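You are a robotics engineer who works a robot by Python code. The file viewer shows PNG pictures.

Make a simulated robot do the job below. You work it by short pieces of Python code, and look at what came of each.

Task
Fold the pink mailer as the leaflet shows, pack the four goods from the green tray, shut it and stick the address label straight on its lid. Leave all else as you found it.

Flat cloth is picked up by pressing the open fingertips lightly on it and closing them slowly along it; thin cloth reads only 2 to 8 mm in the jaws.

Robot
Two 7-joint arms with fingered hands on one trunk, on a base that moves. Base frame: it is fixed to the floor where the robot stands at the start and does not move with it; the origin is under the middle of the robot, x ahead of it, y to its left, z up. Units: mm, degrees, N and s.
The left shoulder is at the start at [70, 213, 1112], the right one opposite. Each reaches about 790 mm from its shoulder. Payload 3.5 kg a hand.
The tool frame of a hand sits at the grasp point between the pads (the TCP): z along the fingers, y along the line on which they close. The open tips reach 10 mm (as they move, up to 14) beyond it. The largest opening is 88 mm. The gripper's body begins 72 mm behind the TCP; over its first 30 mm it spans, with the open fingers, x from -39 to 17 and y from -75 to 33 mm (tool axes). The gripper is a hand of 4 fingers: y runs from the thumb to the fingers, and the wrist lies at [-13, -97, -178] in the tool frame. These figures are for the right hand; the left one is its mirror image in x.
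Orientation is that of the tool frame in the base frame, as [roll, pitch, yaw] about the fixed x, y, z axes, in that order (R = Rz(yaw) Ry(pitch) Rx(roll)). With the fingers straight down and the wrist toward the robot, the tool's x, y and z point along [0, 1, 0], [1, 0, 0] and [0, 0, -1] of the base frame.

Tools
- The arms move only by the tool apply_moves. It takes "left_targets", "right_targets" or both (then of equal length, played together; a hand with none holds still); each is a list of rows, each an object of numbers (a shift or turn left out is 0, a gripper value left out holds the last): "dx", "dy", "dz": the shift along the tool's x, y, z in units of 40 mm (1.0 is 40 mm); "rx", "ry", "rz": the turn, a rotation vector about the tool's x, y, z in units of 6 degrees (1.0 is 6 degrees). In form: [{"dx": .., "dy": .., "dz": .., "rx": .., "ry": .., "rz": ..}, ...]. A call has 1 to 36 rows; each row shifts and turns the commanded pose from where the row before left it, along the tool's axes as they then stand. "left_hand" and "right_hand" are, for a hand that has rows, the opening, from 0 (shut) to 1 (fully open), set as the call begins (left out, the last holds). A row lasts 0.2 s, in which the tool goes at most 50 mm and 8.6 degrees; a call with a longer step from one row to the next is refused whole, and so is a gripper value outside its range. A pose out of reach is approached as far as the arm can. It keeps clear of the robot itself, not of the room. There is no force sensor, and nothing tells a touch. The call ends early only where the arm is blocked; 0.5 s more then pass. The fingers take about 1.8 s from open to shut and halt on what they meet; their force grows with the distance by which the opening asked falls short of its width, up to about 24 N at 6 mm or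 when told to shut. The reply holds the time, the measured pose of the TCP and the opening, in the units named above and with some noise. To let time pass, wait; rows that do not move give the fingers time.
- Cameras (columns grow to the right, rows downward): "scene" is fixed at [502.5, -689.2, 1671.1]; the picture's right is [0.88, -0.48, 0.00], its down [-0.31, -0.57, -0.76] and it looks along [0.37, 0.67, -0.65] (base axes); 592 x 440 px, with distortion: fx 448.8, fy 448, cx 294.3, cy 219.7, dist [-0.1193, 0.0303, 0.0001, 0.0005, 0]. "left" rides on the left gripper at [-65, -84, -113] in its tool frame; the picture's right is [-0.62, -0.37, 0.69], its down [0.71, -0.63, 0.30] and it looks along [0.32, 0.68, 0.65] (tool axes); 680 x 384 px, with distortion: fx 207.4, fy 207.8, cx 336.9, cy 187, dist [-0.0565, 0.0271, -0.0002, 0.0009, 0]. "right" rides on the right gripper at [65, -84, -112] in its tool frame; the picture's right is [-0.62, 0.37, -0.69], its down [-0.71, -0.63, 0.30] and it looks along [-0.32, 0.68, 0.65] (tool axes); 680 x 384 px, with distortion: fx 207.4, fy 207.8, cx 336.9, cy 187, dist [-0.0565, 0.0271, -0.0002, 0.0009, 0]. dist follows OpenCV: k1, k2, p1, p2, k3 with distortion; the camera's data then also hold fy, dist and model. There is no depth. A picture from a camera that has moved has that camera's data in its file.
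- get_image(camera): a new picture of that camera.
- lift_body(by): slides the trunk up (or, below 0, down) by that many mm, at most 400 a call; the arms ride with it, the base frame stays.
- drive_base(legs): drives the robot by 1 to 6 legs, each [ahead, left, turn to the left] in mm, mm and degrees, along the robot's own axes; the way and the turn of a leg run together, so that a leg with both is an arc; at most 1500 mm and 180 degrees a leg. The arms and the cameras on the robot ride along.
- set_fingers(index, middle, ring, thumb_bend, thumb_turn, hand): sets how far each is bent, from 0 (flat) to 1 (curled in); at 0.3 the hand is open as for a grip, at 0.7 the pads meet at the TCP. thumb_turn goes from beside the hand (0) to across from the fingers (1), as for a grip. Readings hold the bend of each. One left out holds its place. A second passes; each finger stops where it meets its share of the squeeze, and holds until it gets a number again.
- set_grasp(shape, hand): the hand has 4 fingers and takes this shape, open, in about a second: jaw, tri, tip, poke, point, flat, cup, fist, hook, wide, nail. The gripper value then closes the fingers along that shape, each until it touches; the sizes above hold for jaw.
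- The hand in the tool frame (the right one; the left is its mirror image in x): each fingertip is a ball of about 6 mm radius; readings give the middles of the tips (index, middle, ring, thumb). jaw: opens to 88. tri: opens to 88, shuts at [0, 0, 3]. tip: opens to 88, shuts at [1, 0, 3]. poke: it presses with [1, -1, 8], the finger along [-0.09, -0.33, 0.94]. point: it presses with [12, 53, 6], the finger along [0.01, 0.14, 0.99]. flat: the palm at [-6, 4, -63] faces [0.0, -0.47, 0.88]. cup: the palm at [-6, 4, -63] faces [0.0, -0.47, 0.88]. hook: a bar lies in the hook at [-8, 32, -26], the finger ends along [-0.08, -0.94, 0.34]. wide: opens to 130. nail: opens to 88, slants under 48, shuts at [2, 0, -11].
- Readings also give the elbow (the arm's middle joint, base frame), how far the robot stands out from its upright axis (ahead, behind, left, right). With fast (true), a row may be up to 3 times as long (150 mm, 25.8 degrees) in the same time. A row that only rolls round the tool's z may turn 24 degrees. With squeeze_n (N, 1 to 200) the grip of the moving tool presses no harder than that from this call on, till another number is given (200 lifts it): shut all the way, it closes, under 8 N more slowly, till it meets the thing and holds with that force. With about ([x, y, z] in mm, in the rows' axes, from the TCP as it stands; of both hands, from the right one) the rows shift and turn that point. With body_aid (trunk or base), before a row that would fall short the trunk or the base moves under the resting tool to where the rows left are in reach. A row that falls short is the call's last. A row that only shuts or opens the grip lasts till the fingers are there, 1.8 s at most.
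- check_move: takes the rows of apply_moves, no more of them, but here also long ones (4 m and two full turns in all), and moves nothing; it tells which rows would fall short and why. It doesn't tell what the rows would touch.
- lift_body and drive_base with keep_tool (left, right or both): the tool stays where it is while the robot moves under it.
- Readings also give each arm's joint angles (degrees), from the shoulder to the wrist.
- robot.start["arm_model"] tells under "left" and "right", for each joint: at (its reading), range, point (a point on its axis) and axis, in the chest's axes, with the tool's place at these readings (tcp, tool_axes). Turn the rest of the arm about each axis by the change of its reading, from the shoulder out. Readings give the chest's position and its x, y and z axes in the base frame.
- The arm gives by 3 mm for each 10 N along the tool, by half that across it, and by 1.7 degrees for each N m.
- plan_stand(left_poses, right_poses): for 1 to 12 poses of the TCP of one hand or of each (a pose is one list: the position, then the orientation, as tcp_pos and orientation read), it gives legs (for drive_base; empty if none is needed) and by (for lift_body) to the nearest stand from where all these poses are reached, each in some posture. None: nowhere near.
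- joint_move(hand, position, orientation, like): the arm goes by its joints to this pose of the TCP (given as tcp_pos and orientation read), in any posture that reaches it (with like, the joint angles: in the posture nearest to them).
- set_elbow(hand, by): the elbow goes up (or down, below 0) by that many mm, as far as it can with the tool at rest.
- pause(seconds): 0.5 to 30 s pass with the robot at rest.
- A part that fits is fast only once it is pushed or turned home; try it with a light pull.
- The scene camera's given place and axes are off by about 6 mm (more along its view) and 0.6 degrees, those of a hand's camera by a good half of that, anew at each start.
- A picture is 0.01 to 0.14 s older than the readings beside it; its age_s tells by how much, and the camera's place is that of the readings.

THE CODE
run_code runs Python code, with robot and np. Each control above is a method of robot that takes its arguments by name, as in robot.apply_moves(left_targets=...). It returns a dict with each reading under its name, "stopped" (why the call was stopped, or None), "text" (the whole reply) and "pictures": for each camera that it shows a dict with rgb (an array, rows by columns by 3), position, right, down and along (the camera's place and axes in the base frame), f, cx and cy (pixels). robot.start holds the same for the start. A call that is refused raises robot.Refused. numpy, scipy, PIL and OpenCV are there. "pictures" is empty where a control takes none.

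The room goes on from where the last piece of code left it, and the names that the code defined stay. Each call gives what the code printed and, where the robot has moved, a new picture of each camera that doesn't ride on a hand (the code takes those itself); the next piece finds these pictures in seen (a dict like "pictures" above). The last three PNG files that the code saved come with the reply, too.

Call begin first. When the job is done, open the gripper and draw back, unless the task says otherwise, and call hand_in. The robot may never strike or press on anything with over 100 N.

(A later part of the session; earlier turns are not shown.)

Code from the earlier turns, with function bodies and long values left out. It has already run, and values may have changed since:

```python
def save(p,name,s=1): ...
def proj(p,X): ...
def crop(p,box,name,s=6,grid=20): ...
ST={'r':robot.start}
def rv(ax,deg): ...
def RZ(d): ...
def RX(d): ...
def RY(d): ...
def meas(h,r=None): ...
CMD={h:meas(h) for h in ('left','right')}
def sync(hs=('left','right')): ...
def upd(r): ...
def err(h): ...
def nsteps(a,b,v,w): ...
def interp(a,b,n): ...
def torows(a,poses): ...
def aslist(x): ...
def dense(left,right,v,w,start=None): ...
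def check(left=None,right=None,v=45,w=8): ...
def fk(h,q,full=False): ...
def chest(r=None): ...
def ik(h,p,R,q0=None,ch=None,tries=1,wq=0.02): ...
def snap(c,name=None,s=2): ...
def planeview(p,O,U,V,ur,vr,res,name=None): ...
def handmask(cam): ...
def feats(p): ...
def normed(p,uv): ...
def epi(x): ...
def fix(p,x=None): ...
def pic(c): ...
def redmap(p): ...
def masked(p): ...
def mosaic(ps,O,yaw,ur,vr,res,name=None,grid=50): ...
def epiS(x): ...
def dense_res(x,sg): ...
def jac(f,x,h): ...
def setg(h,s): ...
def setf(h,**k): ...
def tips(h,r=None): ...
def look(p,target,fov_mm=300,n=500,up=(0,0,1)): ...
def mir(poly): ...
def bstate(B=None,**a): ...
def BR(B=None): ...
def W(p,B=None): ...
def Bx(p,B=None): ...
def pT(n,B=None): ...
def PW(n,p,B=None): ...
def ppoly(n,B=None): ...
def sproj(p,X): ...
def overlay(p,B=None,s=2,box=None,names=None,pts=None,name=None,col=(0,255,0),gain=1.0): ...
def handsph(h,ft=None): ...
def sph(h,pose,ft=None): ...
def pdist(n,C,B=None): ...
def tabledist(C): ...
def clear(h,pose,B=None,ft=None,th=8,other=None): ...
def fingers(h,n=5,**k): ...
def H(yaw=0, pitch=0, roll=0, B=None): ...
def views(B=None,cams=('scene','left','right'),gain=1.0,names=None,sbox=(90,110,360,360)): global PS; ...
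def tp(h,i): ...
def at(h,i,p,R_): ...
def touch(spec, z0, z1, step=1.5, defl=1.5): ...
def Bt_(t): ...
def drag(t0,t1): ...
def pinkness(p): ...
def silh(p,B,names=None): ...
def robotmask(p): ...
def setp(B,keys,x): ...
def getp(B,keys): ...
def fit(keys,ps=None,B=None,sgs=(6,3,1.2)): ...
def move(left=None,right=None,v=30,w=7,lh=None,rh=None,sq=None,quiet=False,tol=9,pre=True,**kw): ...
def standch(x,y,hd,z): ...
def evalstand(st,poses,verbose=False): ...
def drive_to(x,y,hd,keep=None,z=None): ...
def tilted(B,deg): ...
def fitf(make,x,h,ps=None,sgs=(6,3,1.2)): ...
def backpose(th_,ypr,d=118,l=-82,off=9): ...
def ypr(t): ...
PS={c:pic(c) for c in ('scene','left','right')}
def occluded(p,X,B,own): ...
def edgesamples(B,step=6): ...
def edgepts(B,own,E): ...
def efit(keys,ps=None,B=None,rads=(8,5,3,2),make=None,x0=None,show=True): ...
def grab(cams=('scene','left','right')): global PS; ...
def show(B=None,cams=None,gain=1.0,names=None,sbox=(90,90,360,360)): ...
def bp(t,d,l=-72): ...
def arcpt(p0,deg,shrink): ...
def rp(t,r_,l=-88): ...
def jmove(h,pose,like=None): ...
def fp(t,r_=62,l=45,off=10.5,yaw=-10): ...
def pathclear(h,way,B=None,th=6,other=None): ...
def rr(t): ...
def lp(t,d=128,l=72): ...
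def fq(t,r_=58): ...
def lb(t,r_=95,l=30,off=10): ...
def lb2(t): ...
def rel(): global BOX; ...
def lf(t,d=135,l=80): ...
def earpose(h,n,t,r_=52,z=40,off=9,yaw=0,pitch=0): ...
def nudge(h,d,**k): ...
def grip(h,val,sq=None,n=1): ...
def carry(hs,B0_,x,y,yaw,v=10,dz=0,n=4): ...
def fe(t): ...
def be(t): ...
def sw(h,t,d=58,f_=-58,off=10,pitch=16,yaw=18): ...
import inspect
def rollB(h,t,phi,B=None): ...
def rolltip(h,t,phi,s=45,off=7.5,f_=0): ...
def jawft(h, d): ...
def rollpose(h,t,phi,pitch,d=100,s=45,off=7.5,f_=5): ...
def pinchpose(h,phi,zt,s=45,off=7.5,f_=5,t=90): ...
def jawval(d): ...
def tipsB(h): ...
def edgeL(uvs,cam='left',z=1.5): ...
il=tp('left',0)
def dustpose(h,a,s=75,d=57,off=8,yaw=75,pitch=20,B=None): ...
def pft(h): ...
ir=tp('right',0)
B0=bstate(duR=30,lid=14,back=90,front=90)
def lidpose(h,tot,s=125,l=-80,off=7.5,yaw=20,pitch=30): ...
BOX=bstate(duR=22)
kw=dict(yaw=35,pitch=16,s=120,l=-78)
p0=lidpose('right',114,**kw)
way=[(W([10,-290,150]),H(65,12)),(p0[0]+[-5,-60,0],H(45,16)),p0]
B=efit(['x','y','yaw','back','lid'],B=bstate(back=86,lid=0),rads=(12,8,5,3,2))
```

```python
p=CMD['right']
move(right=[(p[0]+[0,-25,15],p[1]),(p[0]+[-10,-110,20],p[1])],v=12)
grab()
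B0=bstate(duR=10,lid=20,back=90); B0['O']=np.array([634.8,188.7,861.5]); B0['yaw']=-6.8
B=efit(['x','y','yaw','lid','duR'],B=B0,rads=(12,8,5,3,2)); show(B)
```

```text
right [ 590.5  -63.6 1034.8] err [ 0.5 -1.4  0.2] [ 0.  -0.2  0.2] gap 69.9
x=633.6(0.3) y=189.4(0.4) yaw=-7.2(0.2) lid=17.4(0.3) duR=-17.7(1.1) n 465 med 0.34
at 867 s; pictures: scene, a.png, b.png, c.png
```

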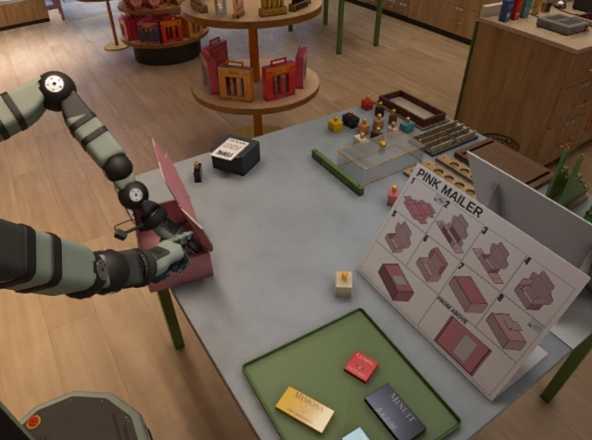

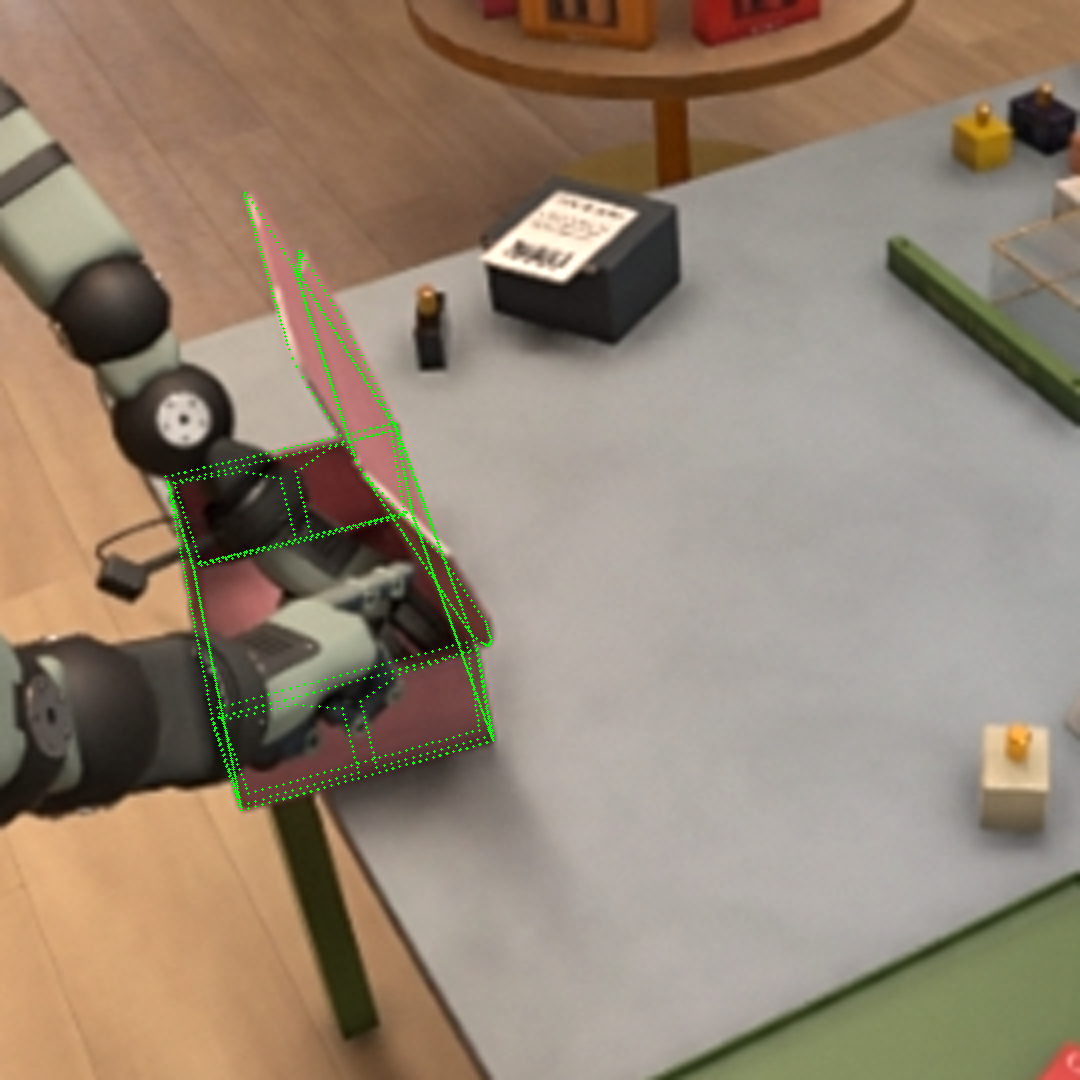

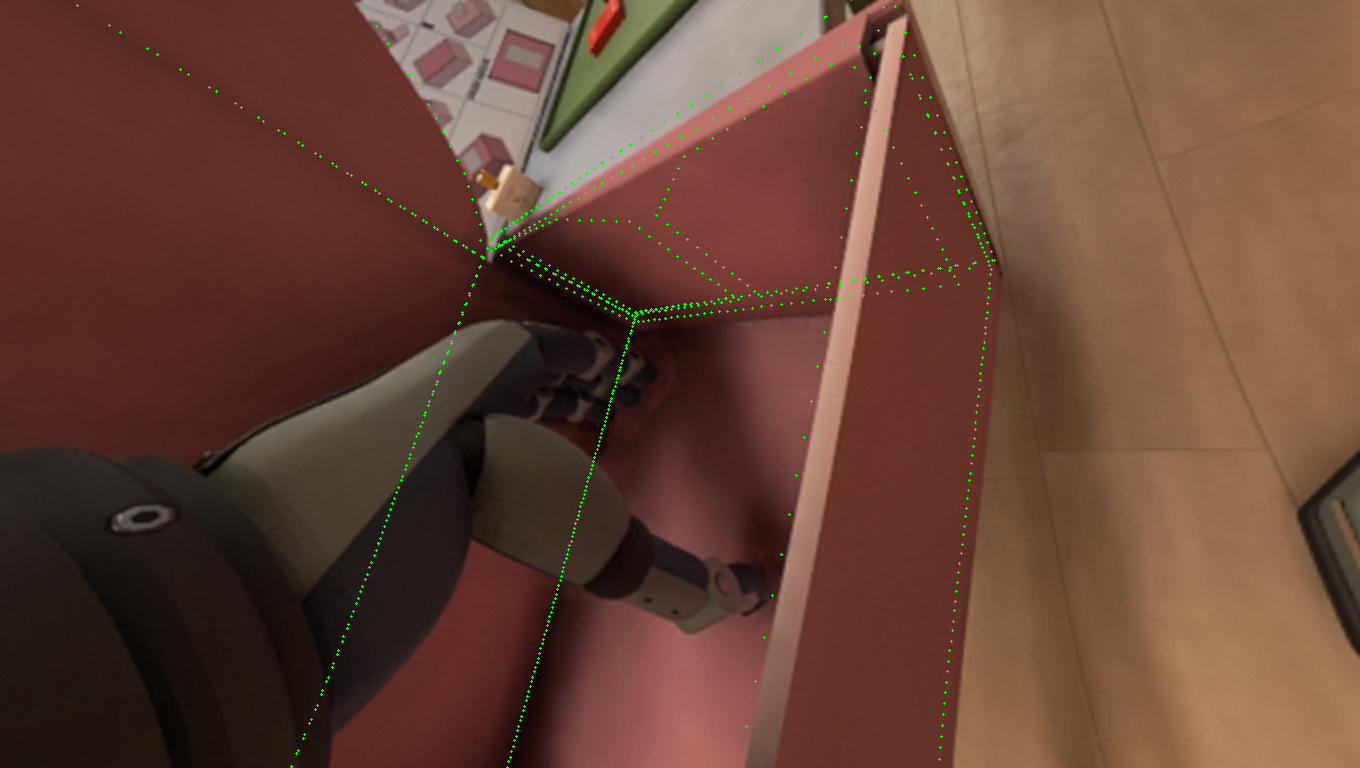

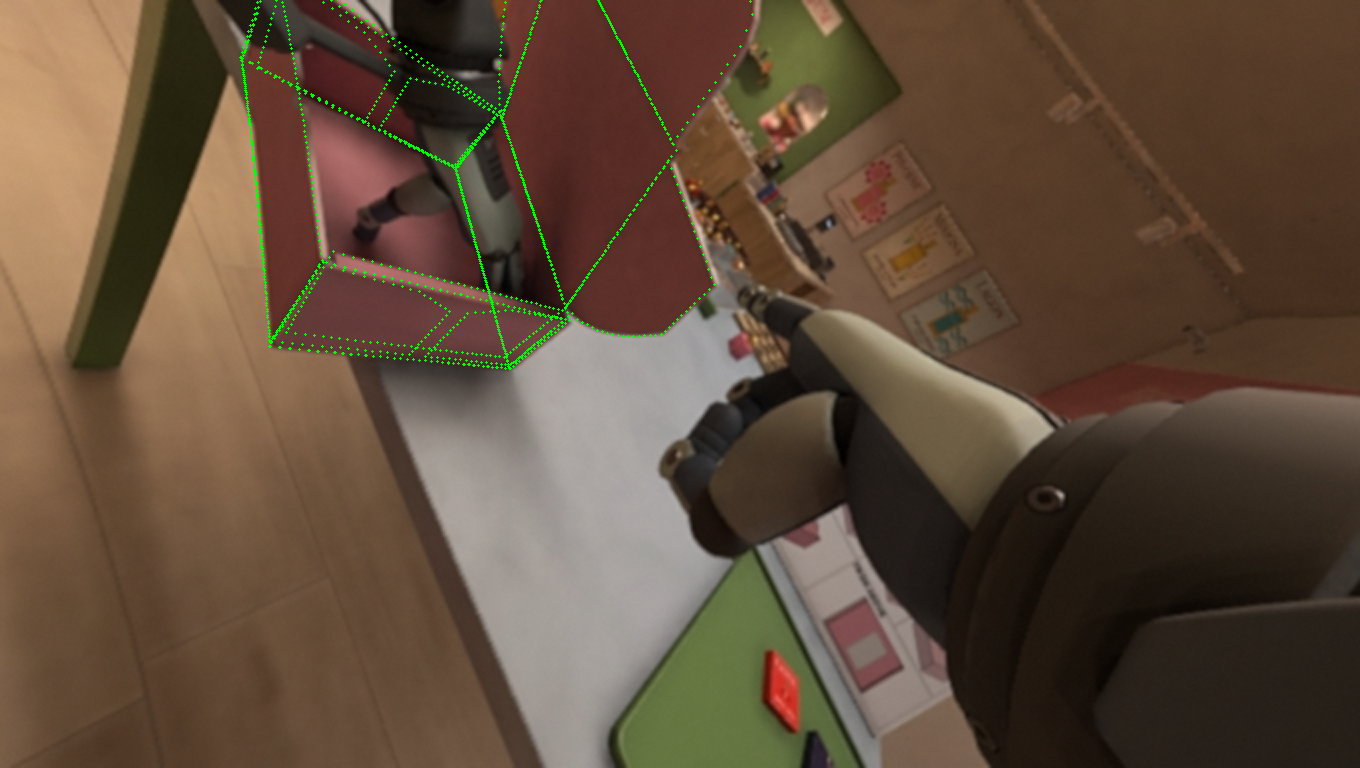

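```python
BOX=B
def safe(h,way,B=None,ok=(),th=6,other=True):
    o='left' if h=='right' else 'right'
    r=pathclear(h,way,B,th=th,other=(CMD[o],None) if other else None)
    bad={k:v for k,v in r.items() if k not in ok}
    if bad: raise RuntimeError('not clear '+str(bad))
    return r
def stand(): return (*ST['r']['robot x, y, heading'],ST['r']['chest position'][2])
kw=dict(yaw=38,pitch=12,s=115,l=-70)
p0=lidpose('right',118,**kw)
print(Bx(CMD['right'][0]),Bx(p0[0]))
way=[(p0[0]+RZ(BOX['yaw'])@[-12,-110,0],p0[1]),(p0[0]+RZ(BOX['yaw'])@[-12,0,0],p0[1]),p0]
print(pathclear('right',way,other=(CMD['left'],None)))
for t in (107,90,75,62):
    p=lidpose('right',t,**kw); print(t,clear('right',p,bstate(lid=t-90),other=(CMD['left'],None)))
for st in [stand(),(80,130,0,1206)]:
    print(evalstand(st,[('right',p) for p in way]+[('right',lidpose('right',62,**kw)),('left',CMD['left'])],verbose=True))
```

```text
[ -12.  -255.   173.1] [ -35.5 -121.2  144.3]
{}
107 {'lid': ('index', -1.8), 'tuck': ('index', 7.5)}
90 {'lid': ('index', -0.4)}
75 {'lid': ('index', 1.0)}
62 {'lid': ('index', 2.3)}
right [146.2  28.2   6.4 140.1  -9.9  29.2 -52.5] 0.0 4
right [141.9   3.9  25.7 133.2   4.   34.7 -19.4] 0.0 11
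right [141.1   4.6  25.  130.9   3.1  32.9 -21.1] 0.0 13
right [133.7   6.7  20.6 107.5  -2.1  15.6 -28.5] 0.0 30
left [104.   17.3  39.9  98.8  11.3  12.4 -60. ] 0.0 40
3.877808885273879
right [144.4  29.4   6.1 129.1  -9.8  19.4 -52.7] 0.0 15
right [138.6  10.5  22.7 124.1   0.9  26.3 -29. ] 0.0 20
right [137.7  10.7  22.3 121.5   0.4  24.5 -29.8] 0.0 22
right [128.7   9.9  20.7  95.3  -2.7   6.8 -33. ] 0.0 33
left [101.2  11.4  41.7  84.1  12.6   3.2 -59.1] 0.0 34
14.854739330651086
at 867 s; pictures: none, as the robot has not moved
```

```python
nudge('left',[0,0,22],v=10,tol=13)
drive_to(80,135,0,keep='both')
LH=(W([8,-10,1]),H(-48,0))
print(safe('left',[(W([8,-10,20]),H(-48,0))],ok=('base','table')))
move(left=[(W([8,-10,20]),H(-48,0)),LH],v=9,tol=13)
grab(); BOX=efit(['x','y','yaw','lid','duR'],B=BOX)
p0=lidpose('right',118,**kw)
way=[(p0[0]+RZ(BOX['yaw'])@[-12,-110,0],p0[1]),(p0[0]+RZ(BOX['yaw'])@[-12,0,0],p0[1]),p0]
safe('right',way)
move(right=way,v=20)
move(right=[lidpose('right',t,**kw) for t in (107,100,92)],v=9)
grab(); B=efit(['x','y','yaw','lid'],B=bstate(lid=0),rads=(12,8,5,3,2)); show(B)
```

```text
left [636.3 138.4 887.3] err [1.  0.6 2.8] [-0.1 -0.1  0. ] gap 79.9
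 [84.3, 134.3, -0.4] [85.3, 132.6, 1209.4] [('left', array([1.7, 0.1, 0.6])), ('right', array([ 3.1,  0.1, -1.5]))]
{}
left [641.  177.4 870.9] err [ 0.7 -1.   8.4] [-0.8 -1.1  0.1] gap 79.1
x=635.3(0.2) y=187.4(0.4) yaw=-7.0(0.2) lid=17.8(0.3) duR=-16.7(1.2) n 556 med 0.48
right [ 582.4   70.7 1007.1] err [-2.9 -0.7  1.3] [-0.1 -0.1  0.1] gap 70.1
right [ 632.3   63.5 1024. ] err [-1.8 -1.9  1.6] [-0.1 -0.1  0.3] gap 74.3
x=636.5(0.4) y=185.2(0.3) yaw=-6.2(0.2) lid=2.6(0.3) n 517 med 0.54
at 886 s; pictures: scene, a.png, b.png, c.png
```

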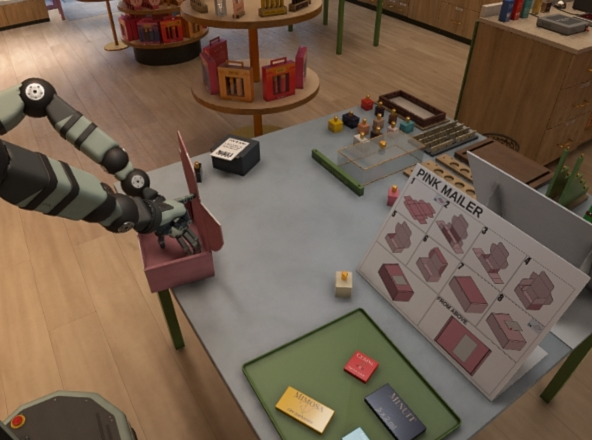

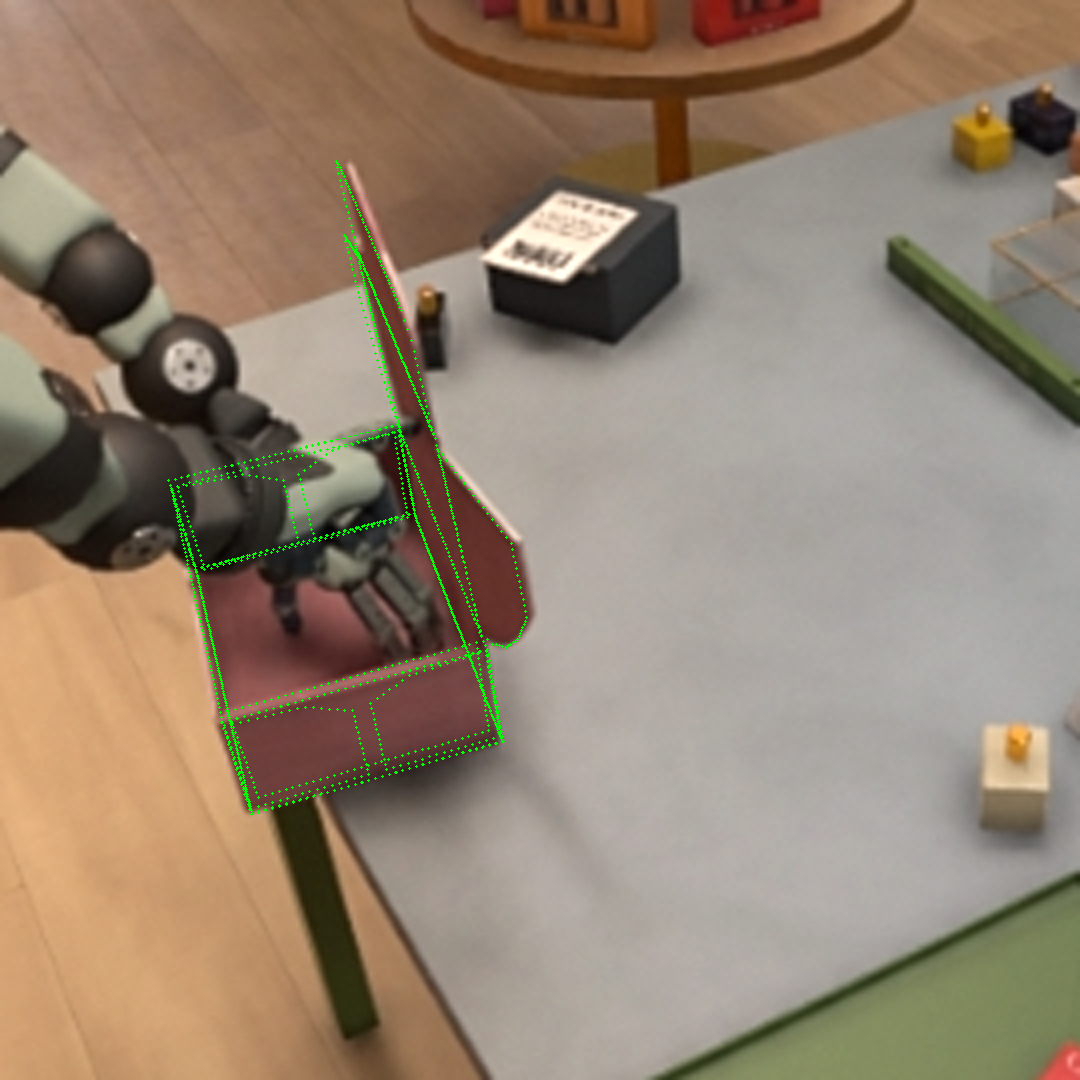

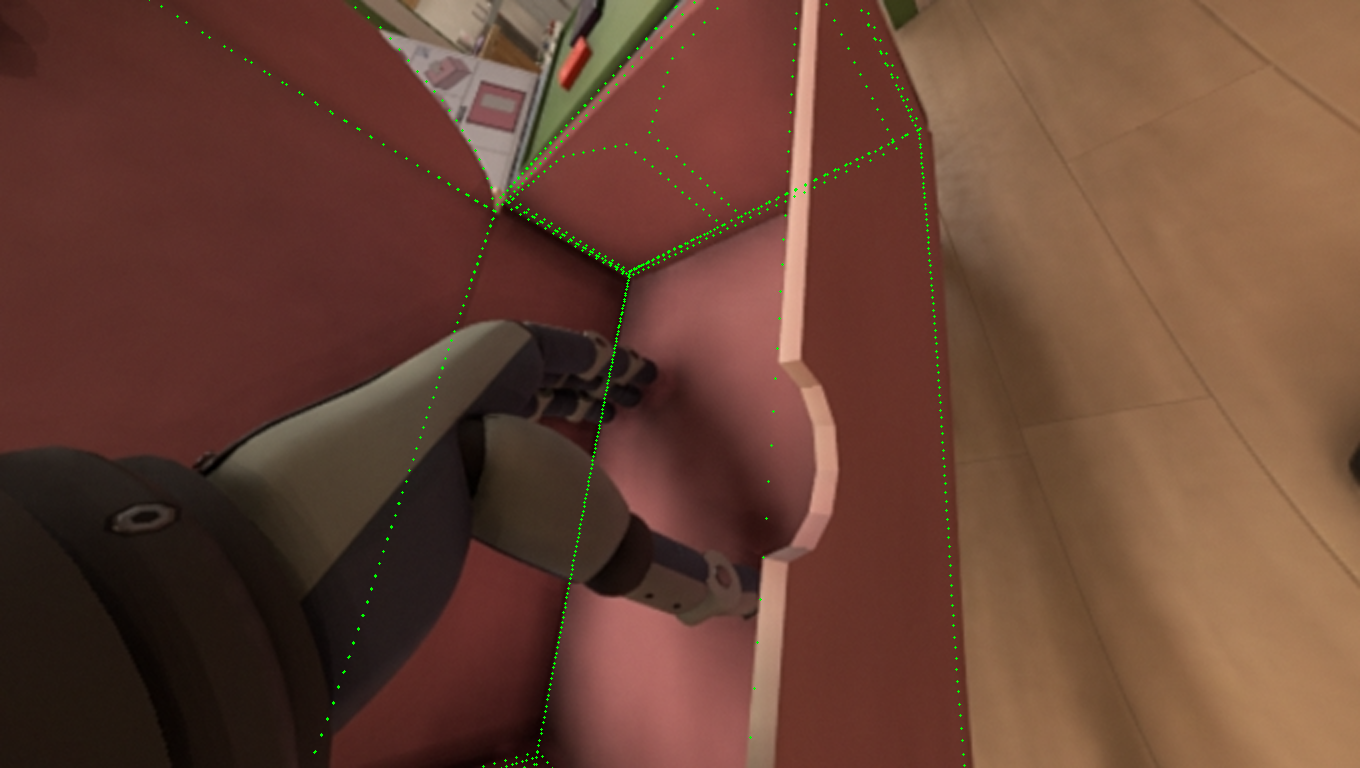

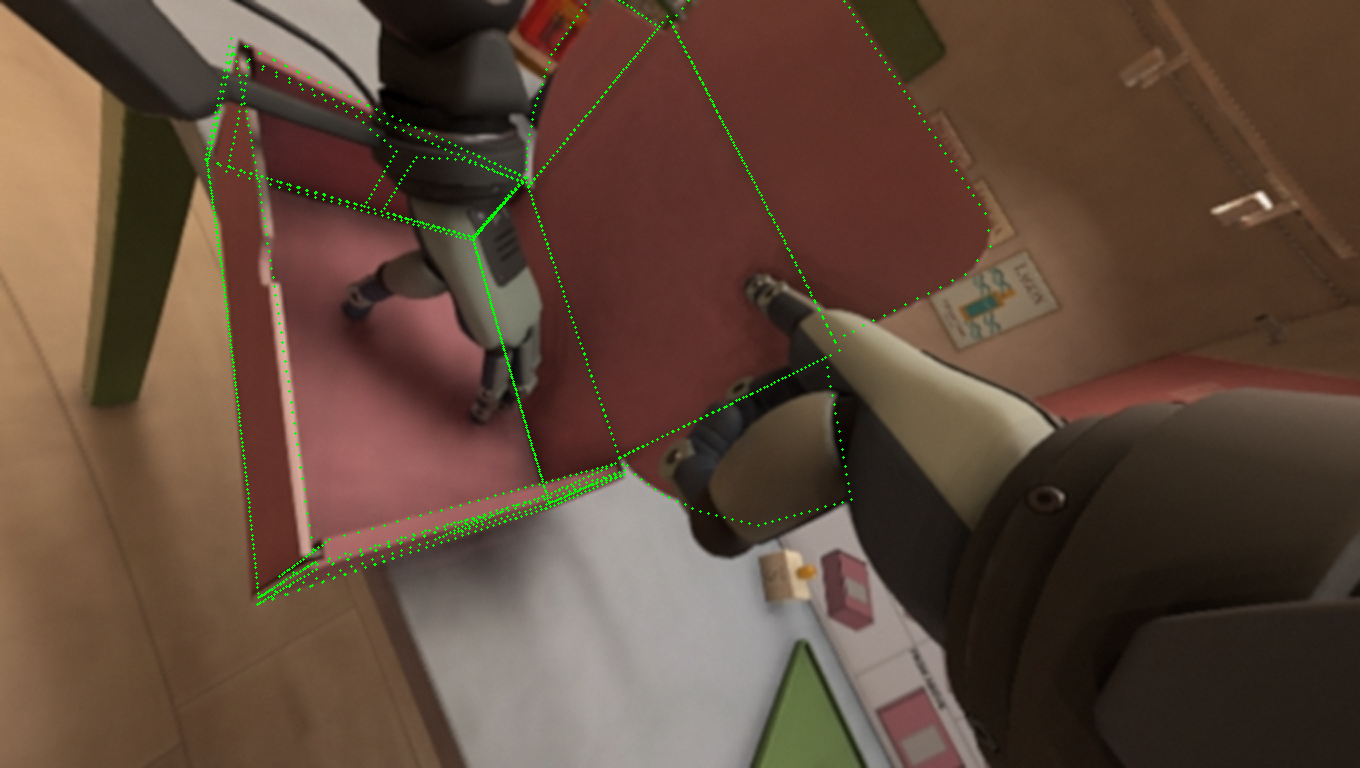

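```python
way=[lidpose('right',t,**kw) for t in (82,72,62)]
print(pathclear('right',way,bstate(lid=-30),other=(CMD['left'],None)))
safe('right',way,bstate(lid=-30),ok=('lid','tuck'))
move(right=way,v=9)
grab(); B=efit(['x','y','yaw','back','lid'],B=bstate(back=86,lid=-22),rads=(12,8,5,3,2)); overlay(PS['scene'],B,s=4,box=(90,90,360,360),name='c.png',gain=1.25)
move(right=[lidpose('right',t,**kw) for t in (75,85,95,108)],v=12)
grab(); B=efit(['x','y','yaw','back','lid','duR'],B=bstate(back=86,lid=0),rads=(12,8,5,3,2)); show(B,cams=['scene','right'])
```

```text
{}
right [ 689.9   58.4 1013.6] err [-2.6  0.1  0.8] [ 0.1 -0.1  0.4] gap 67.9
x=636.8(0.3) y=184.9(0.3) yaw=-6.5(0.1) back=83.7(0.6) lid=-15.8(1.0) n 568 med 0.5
right [ 601.4   68.4 1017.5] err [-1.7 -0.8  2.7] [-0.  -0.1  0.2] gap 69.1
x=637.5(0.3) y=186.1(0.3) yaw=-6.8(0.2) back=86.5(1.2) lid=-5.6(1.7) duR=-20.2(1.2) n 569 med 0.37
at 899 s; pictures: scene, c.png, a.png, b.png
```

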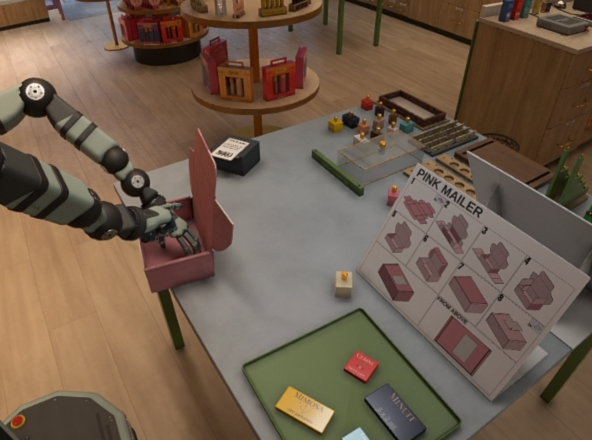

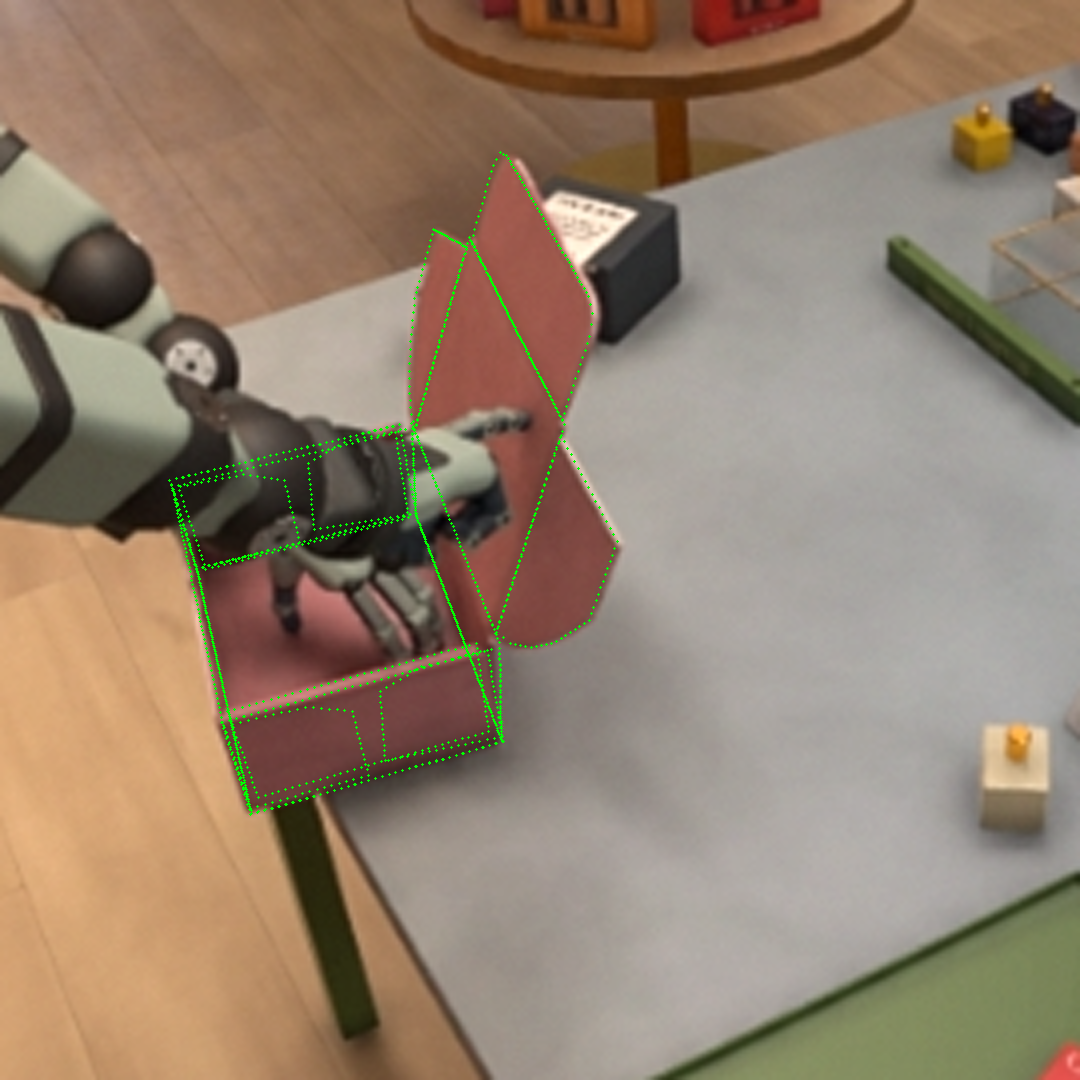

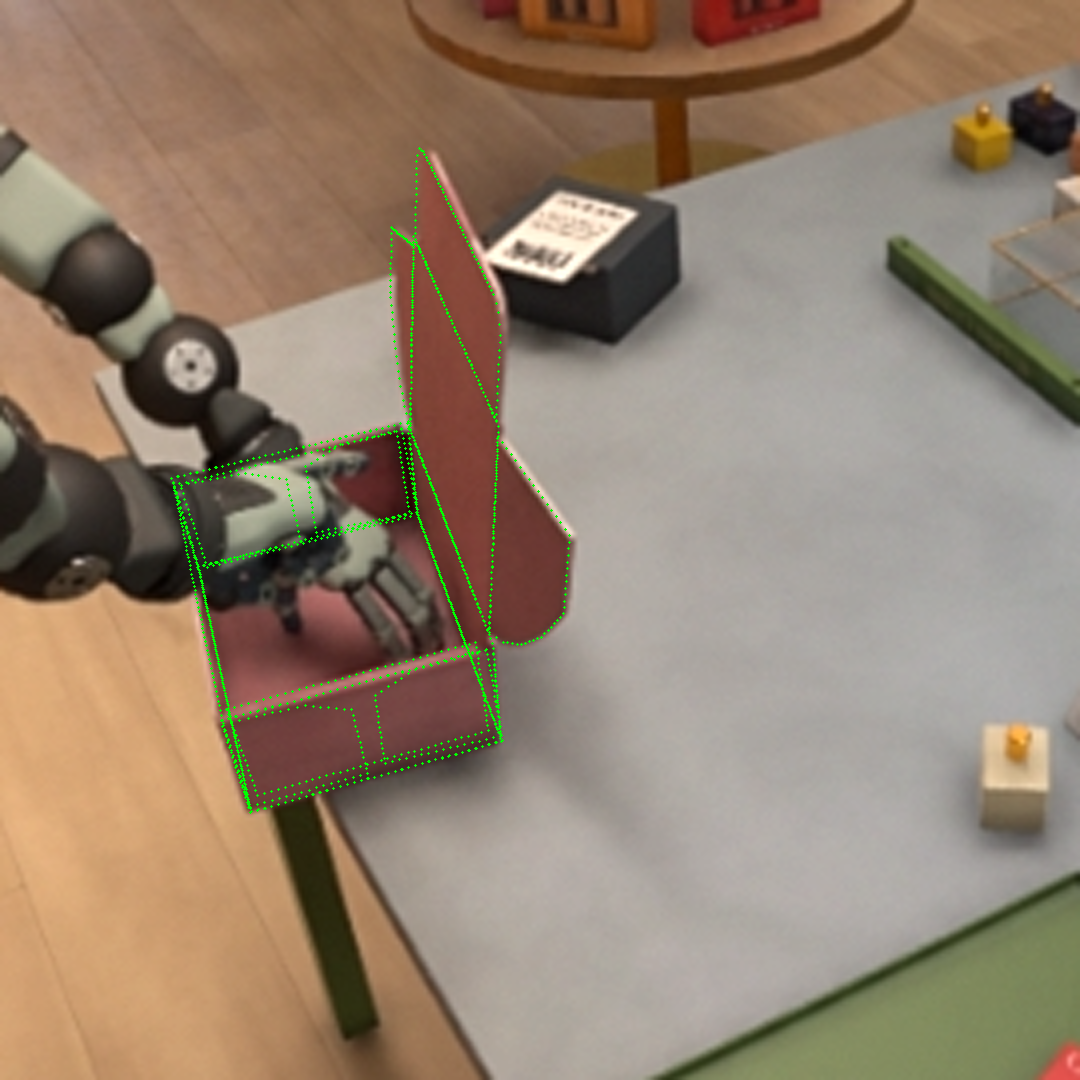

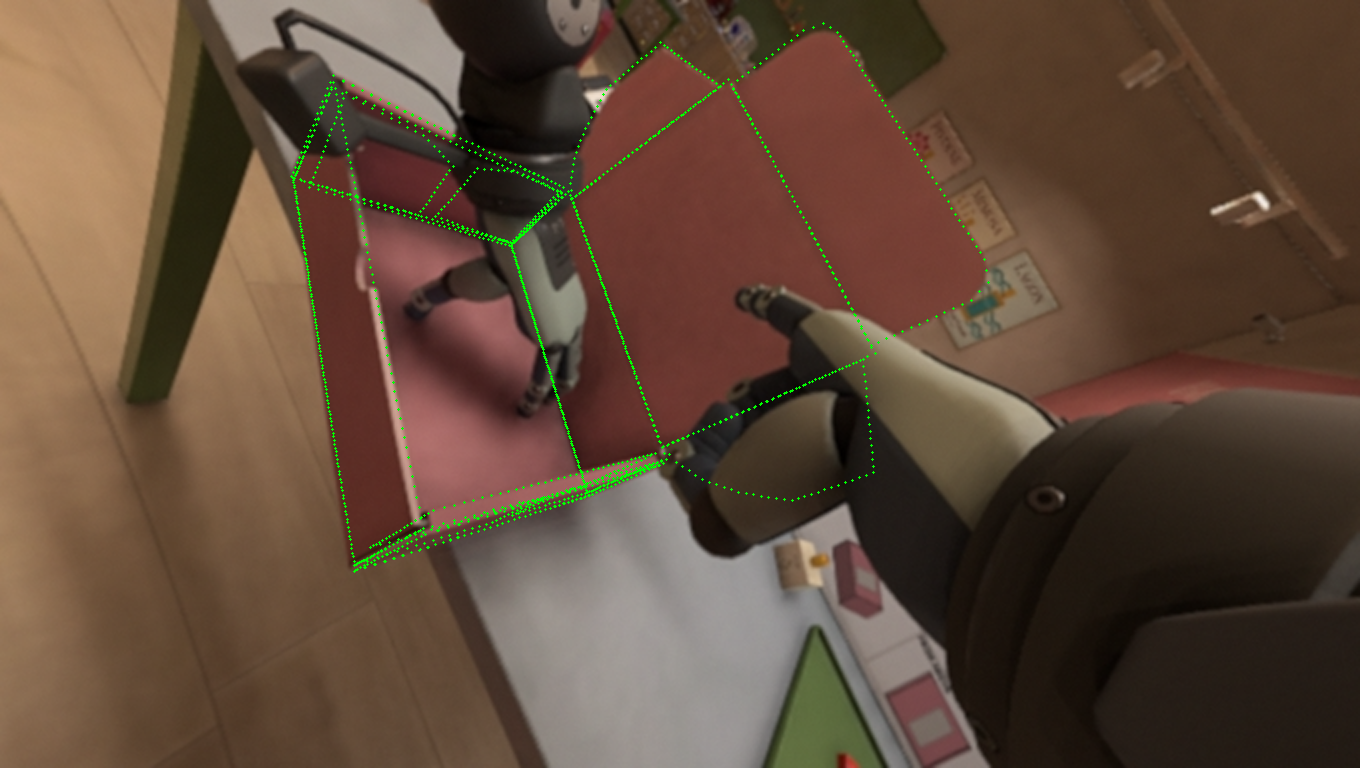

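```python
BOX=B
p=CMD['right']; way=[(p[0]+RZ(BOX['yaw'])@[-10,-130,0],p[1]),(W([20,-310,140]),H(70,12))]
safe('right',way); move(right=way,v=25)
way=[(W([8,-10,25]),H(-48,0)),(W([0,-10,110]),H(-55,0))]
move(left=way,v=20,tol=13)
setg('left','wide'); grip('left',1.0)
grab(); 
q=meas('left'); wr=q[0]+q[1]@[13,-97,-178]; print(proj(PS['scene'],wr), np.linalg.norm(wr-PS['scene']['position']))
crop(PS['scene'],(90,100,220,240),'a.png',s=7,grid=10); save(PS['right'],'b.png',s=2); print(proj(PS['right'],wr),np.linalg.norm(wr-PS['right']['position']))
BOX=efit(['x','y','yaw','lid','duR'],B=BOX)
```

```text
right [ 619.1 -125.  1005.8] err [-1.6 -0.9  4.3] [-0.   0.1  0.3] gap 69.0
left [635.5 176.  972. ] err [-0.8 -0.2  0.5] [ 0.1 -0.3  0.3] gap 80.3
left gap 129.9 [[-4.8, 70.1, -11.9], [8.5, 71.6, -10.9], [23.2, 71.0, -13.2], [-0.1, -71.4, -12.9]]
[127.3 145.1] 1093.2128103136424
[378.6 -61.1] 472.79017997682644
x=637.1(0.4) y=187.6(0.4) yaw=-7.2(0.2) lid=-5.9(0.3) duR=-21.6(1.1) n 867 med 0.53
at 908 s; pictures: scene, a.png, b.png
```

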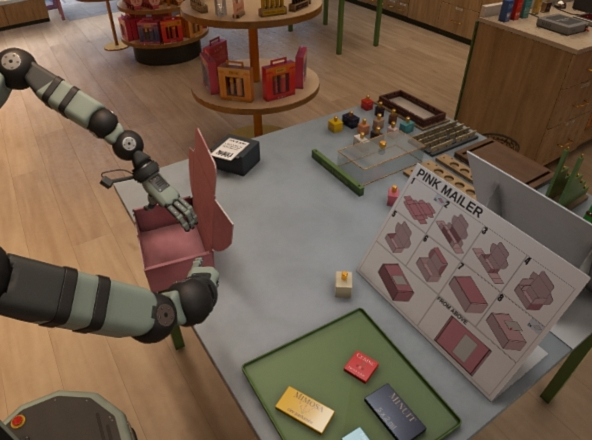

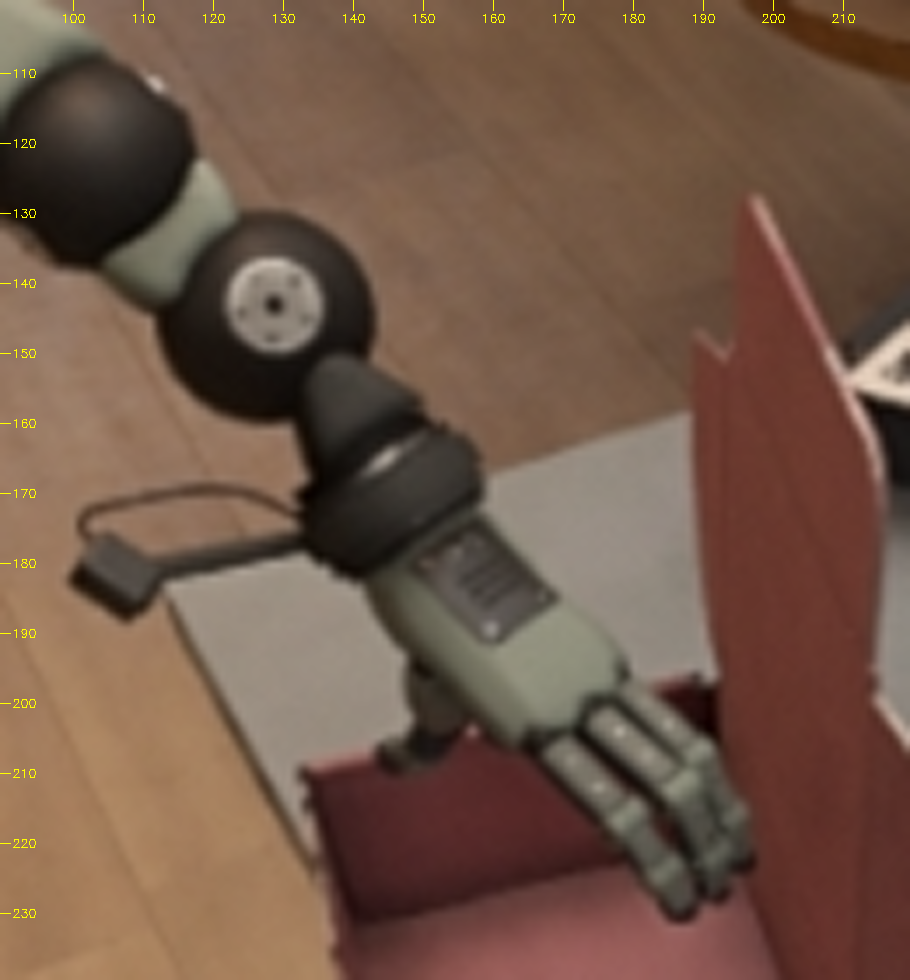

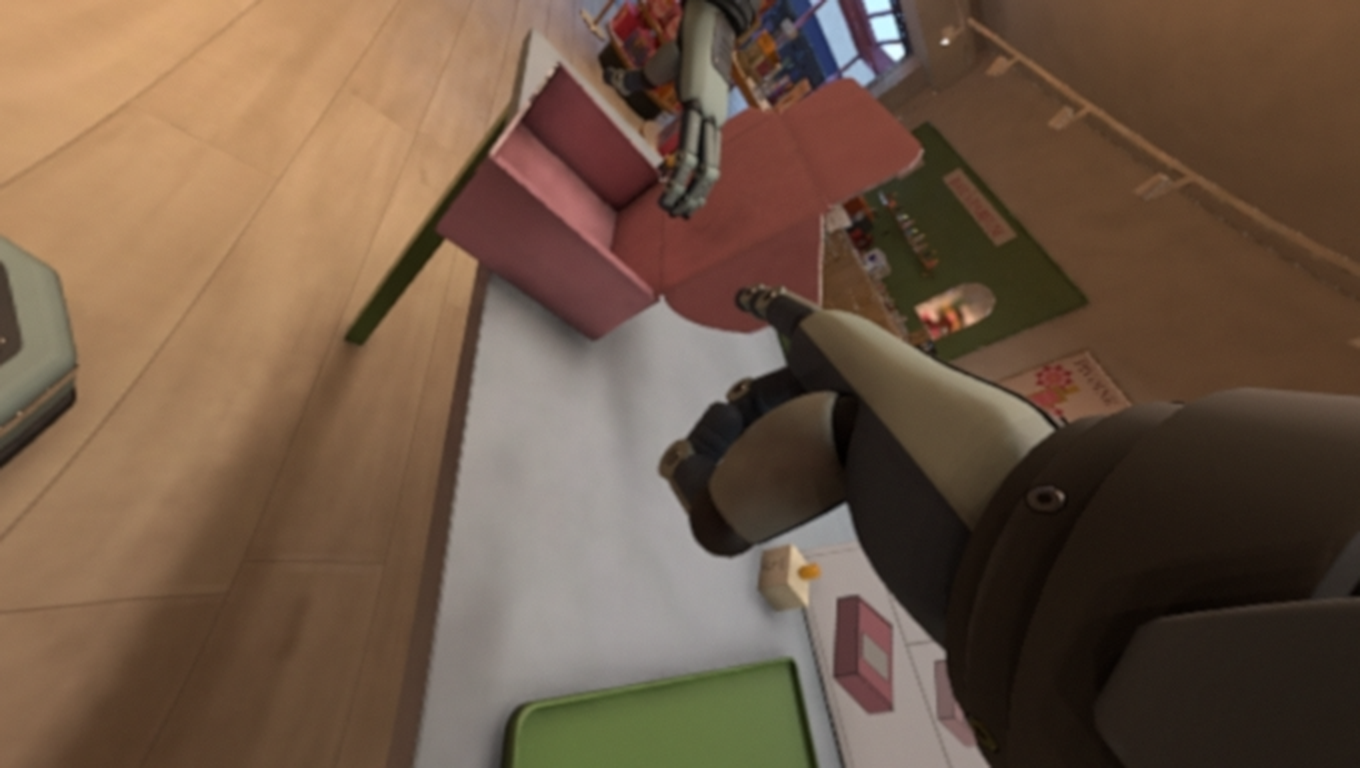

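```python
src=inspect.getsource(handsph).replace("cap([-13,-62,-128],[-13,-97,-178],37,46,'wrist')","cap([-13,-62,-128],[-13,-97,-178],35,36,'wrist')"); exec(src)
def hold(h,z=-11,f_=16,l_=25,roll=8):
    sg=1 if h=='left' else -1
    return (W([f_,-sg*l_,z]),H(-90*sg,0,-roll*sg))
Pd=[('right',dustpose('right',a,s=58,d=52,yaw=y,pitch=12)) for a,y in [(-35,92),(60,72),(120,60)]]
Bn=bstate(); Bn['O']=np.array([628,170,861.5]); Bn['yaw']=0
sv=BOX; BOX=Bn
Pd=[('right',dustpose('right',a,s=58,d=52,yaw=y,pitch=12)) for a,y in [(-35,92),(60,72),(120,60)]]+[('left',hold('left'))]
BOX=sv
res=[]
for x in (130,170):
  for y in (80,140,200):
    for z in (1150,1210):
        res.append((round(evalstand((x,y,0,z),Pd+[('left',hold('left'))])),x,y,0,z))
print(sorted(res)[::-1][:6])
print(pathclear('left',[hold('left',100,f_=5,l_=15),hold('left',10,l_=22)]))
print(clear('left',hold('left',-4),th=15))
```

```text
[(27, 170, 80, 0, 1210), (25, 170, 140, 0, 1210), (25, 170, 140, 0, 1150), (25, 170, 80, 0, 1150), (21, 170, 200, 0, 1150), (16, 170, 200, 0, 1210)]
{}
{'base': ('middle', -0.4), 'back': ('palm', 13.8), 'lid': ('wrist', 6.5), 'beR': ('middle', 13.9), 'siR': ('middle', 6.8), 'table': ('middle', 1.4)}
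at 908 s; pictures: none, as the robot has not moved
```

```python
drive_to(165,120,0,keep='both',z=1195)
way=[hold('left',100,f_=5,l_=15),hold('left',10,l_=22)]
safe('left',way); move(left=way,v=20)
move(left=hold('left',-8,l_=22),v=6,tol=13); print(tipsB('left'))
B0=BOX; BOX=carry(['left'],BOX,630,172,0,v=5)
grab(); BOX=efit(['x','y','yaw','lid','duR'],B=BOX,rads=(12,8,5,3,2)); show(BOX); print(tipsB('left'))
```

```text
[161.9, 119.2, 0.1] [165.3, 118.9, 1196.4] [('left', array([-1.1,  0.4,  3.5])), ('right', array([-2.1, -1.5,  2.4]))]
left [651.7 164.2 868.3] err [ 1.5  0.4 -3.2] [ 0.2 -0.1 -0.2] gap 129.9
left [651.8 163.2 855.8] err [ 1.6 -0.6  2.3] [-0.8 -0.4 -0. ] gap 130.0
[array([ 14.4, -92.3,   7.7]), array([ 27.4, -94.9,   7.2]), array([ 42.5, -94.4,   6.3]), array([18.8, 48.7,  6.3])]
left [648.  147.8 856. ] err [ 2.  -2.2  2.5] [-1.2 -0.2 -0.4] gap 129.9
x=635.2(0.3) y=173.0(0.6) yaw=-3.4(0.2) lid=-5.2(0.2) duR=-21.4(0.9) n 626 med 0.52
[array([ 14.7, -94.3,   8.4]), array([ 28.1, -95. ,   5.8]), array([ 42.8, -95. ,   6.9]), array([13.5, 47. ,  5. ])]
at 917 s; pictures: scene, a.png, b.png, c.png
```

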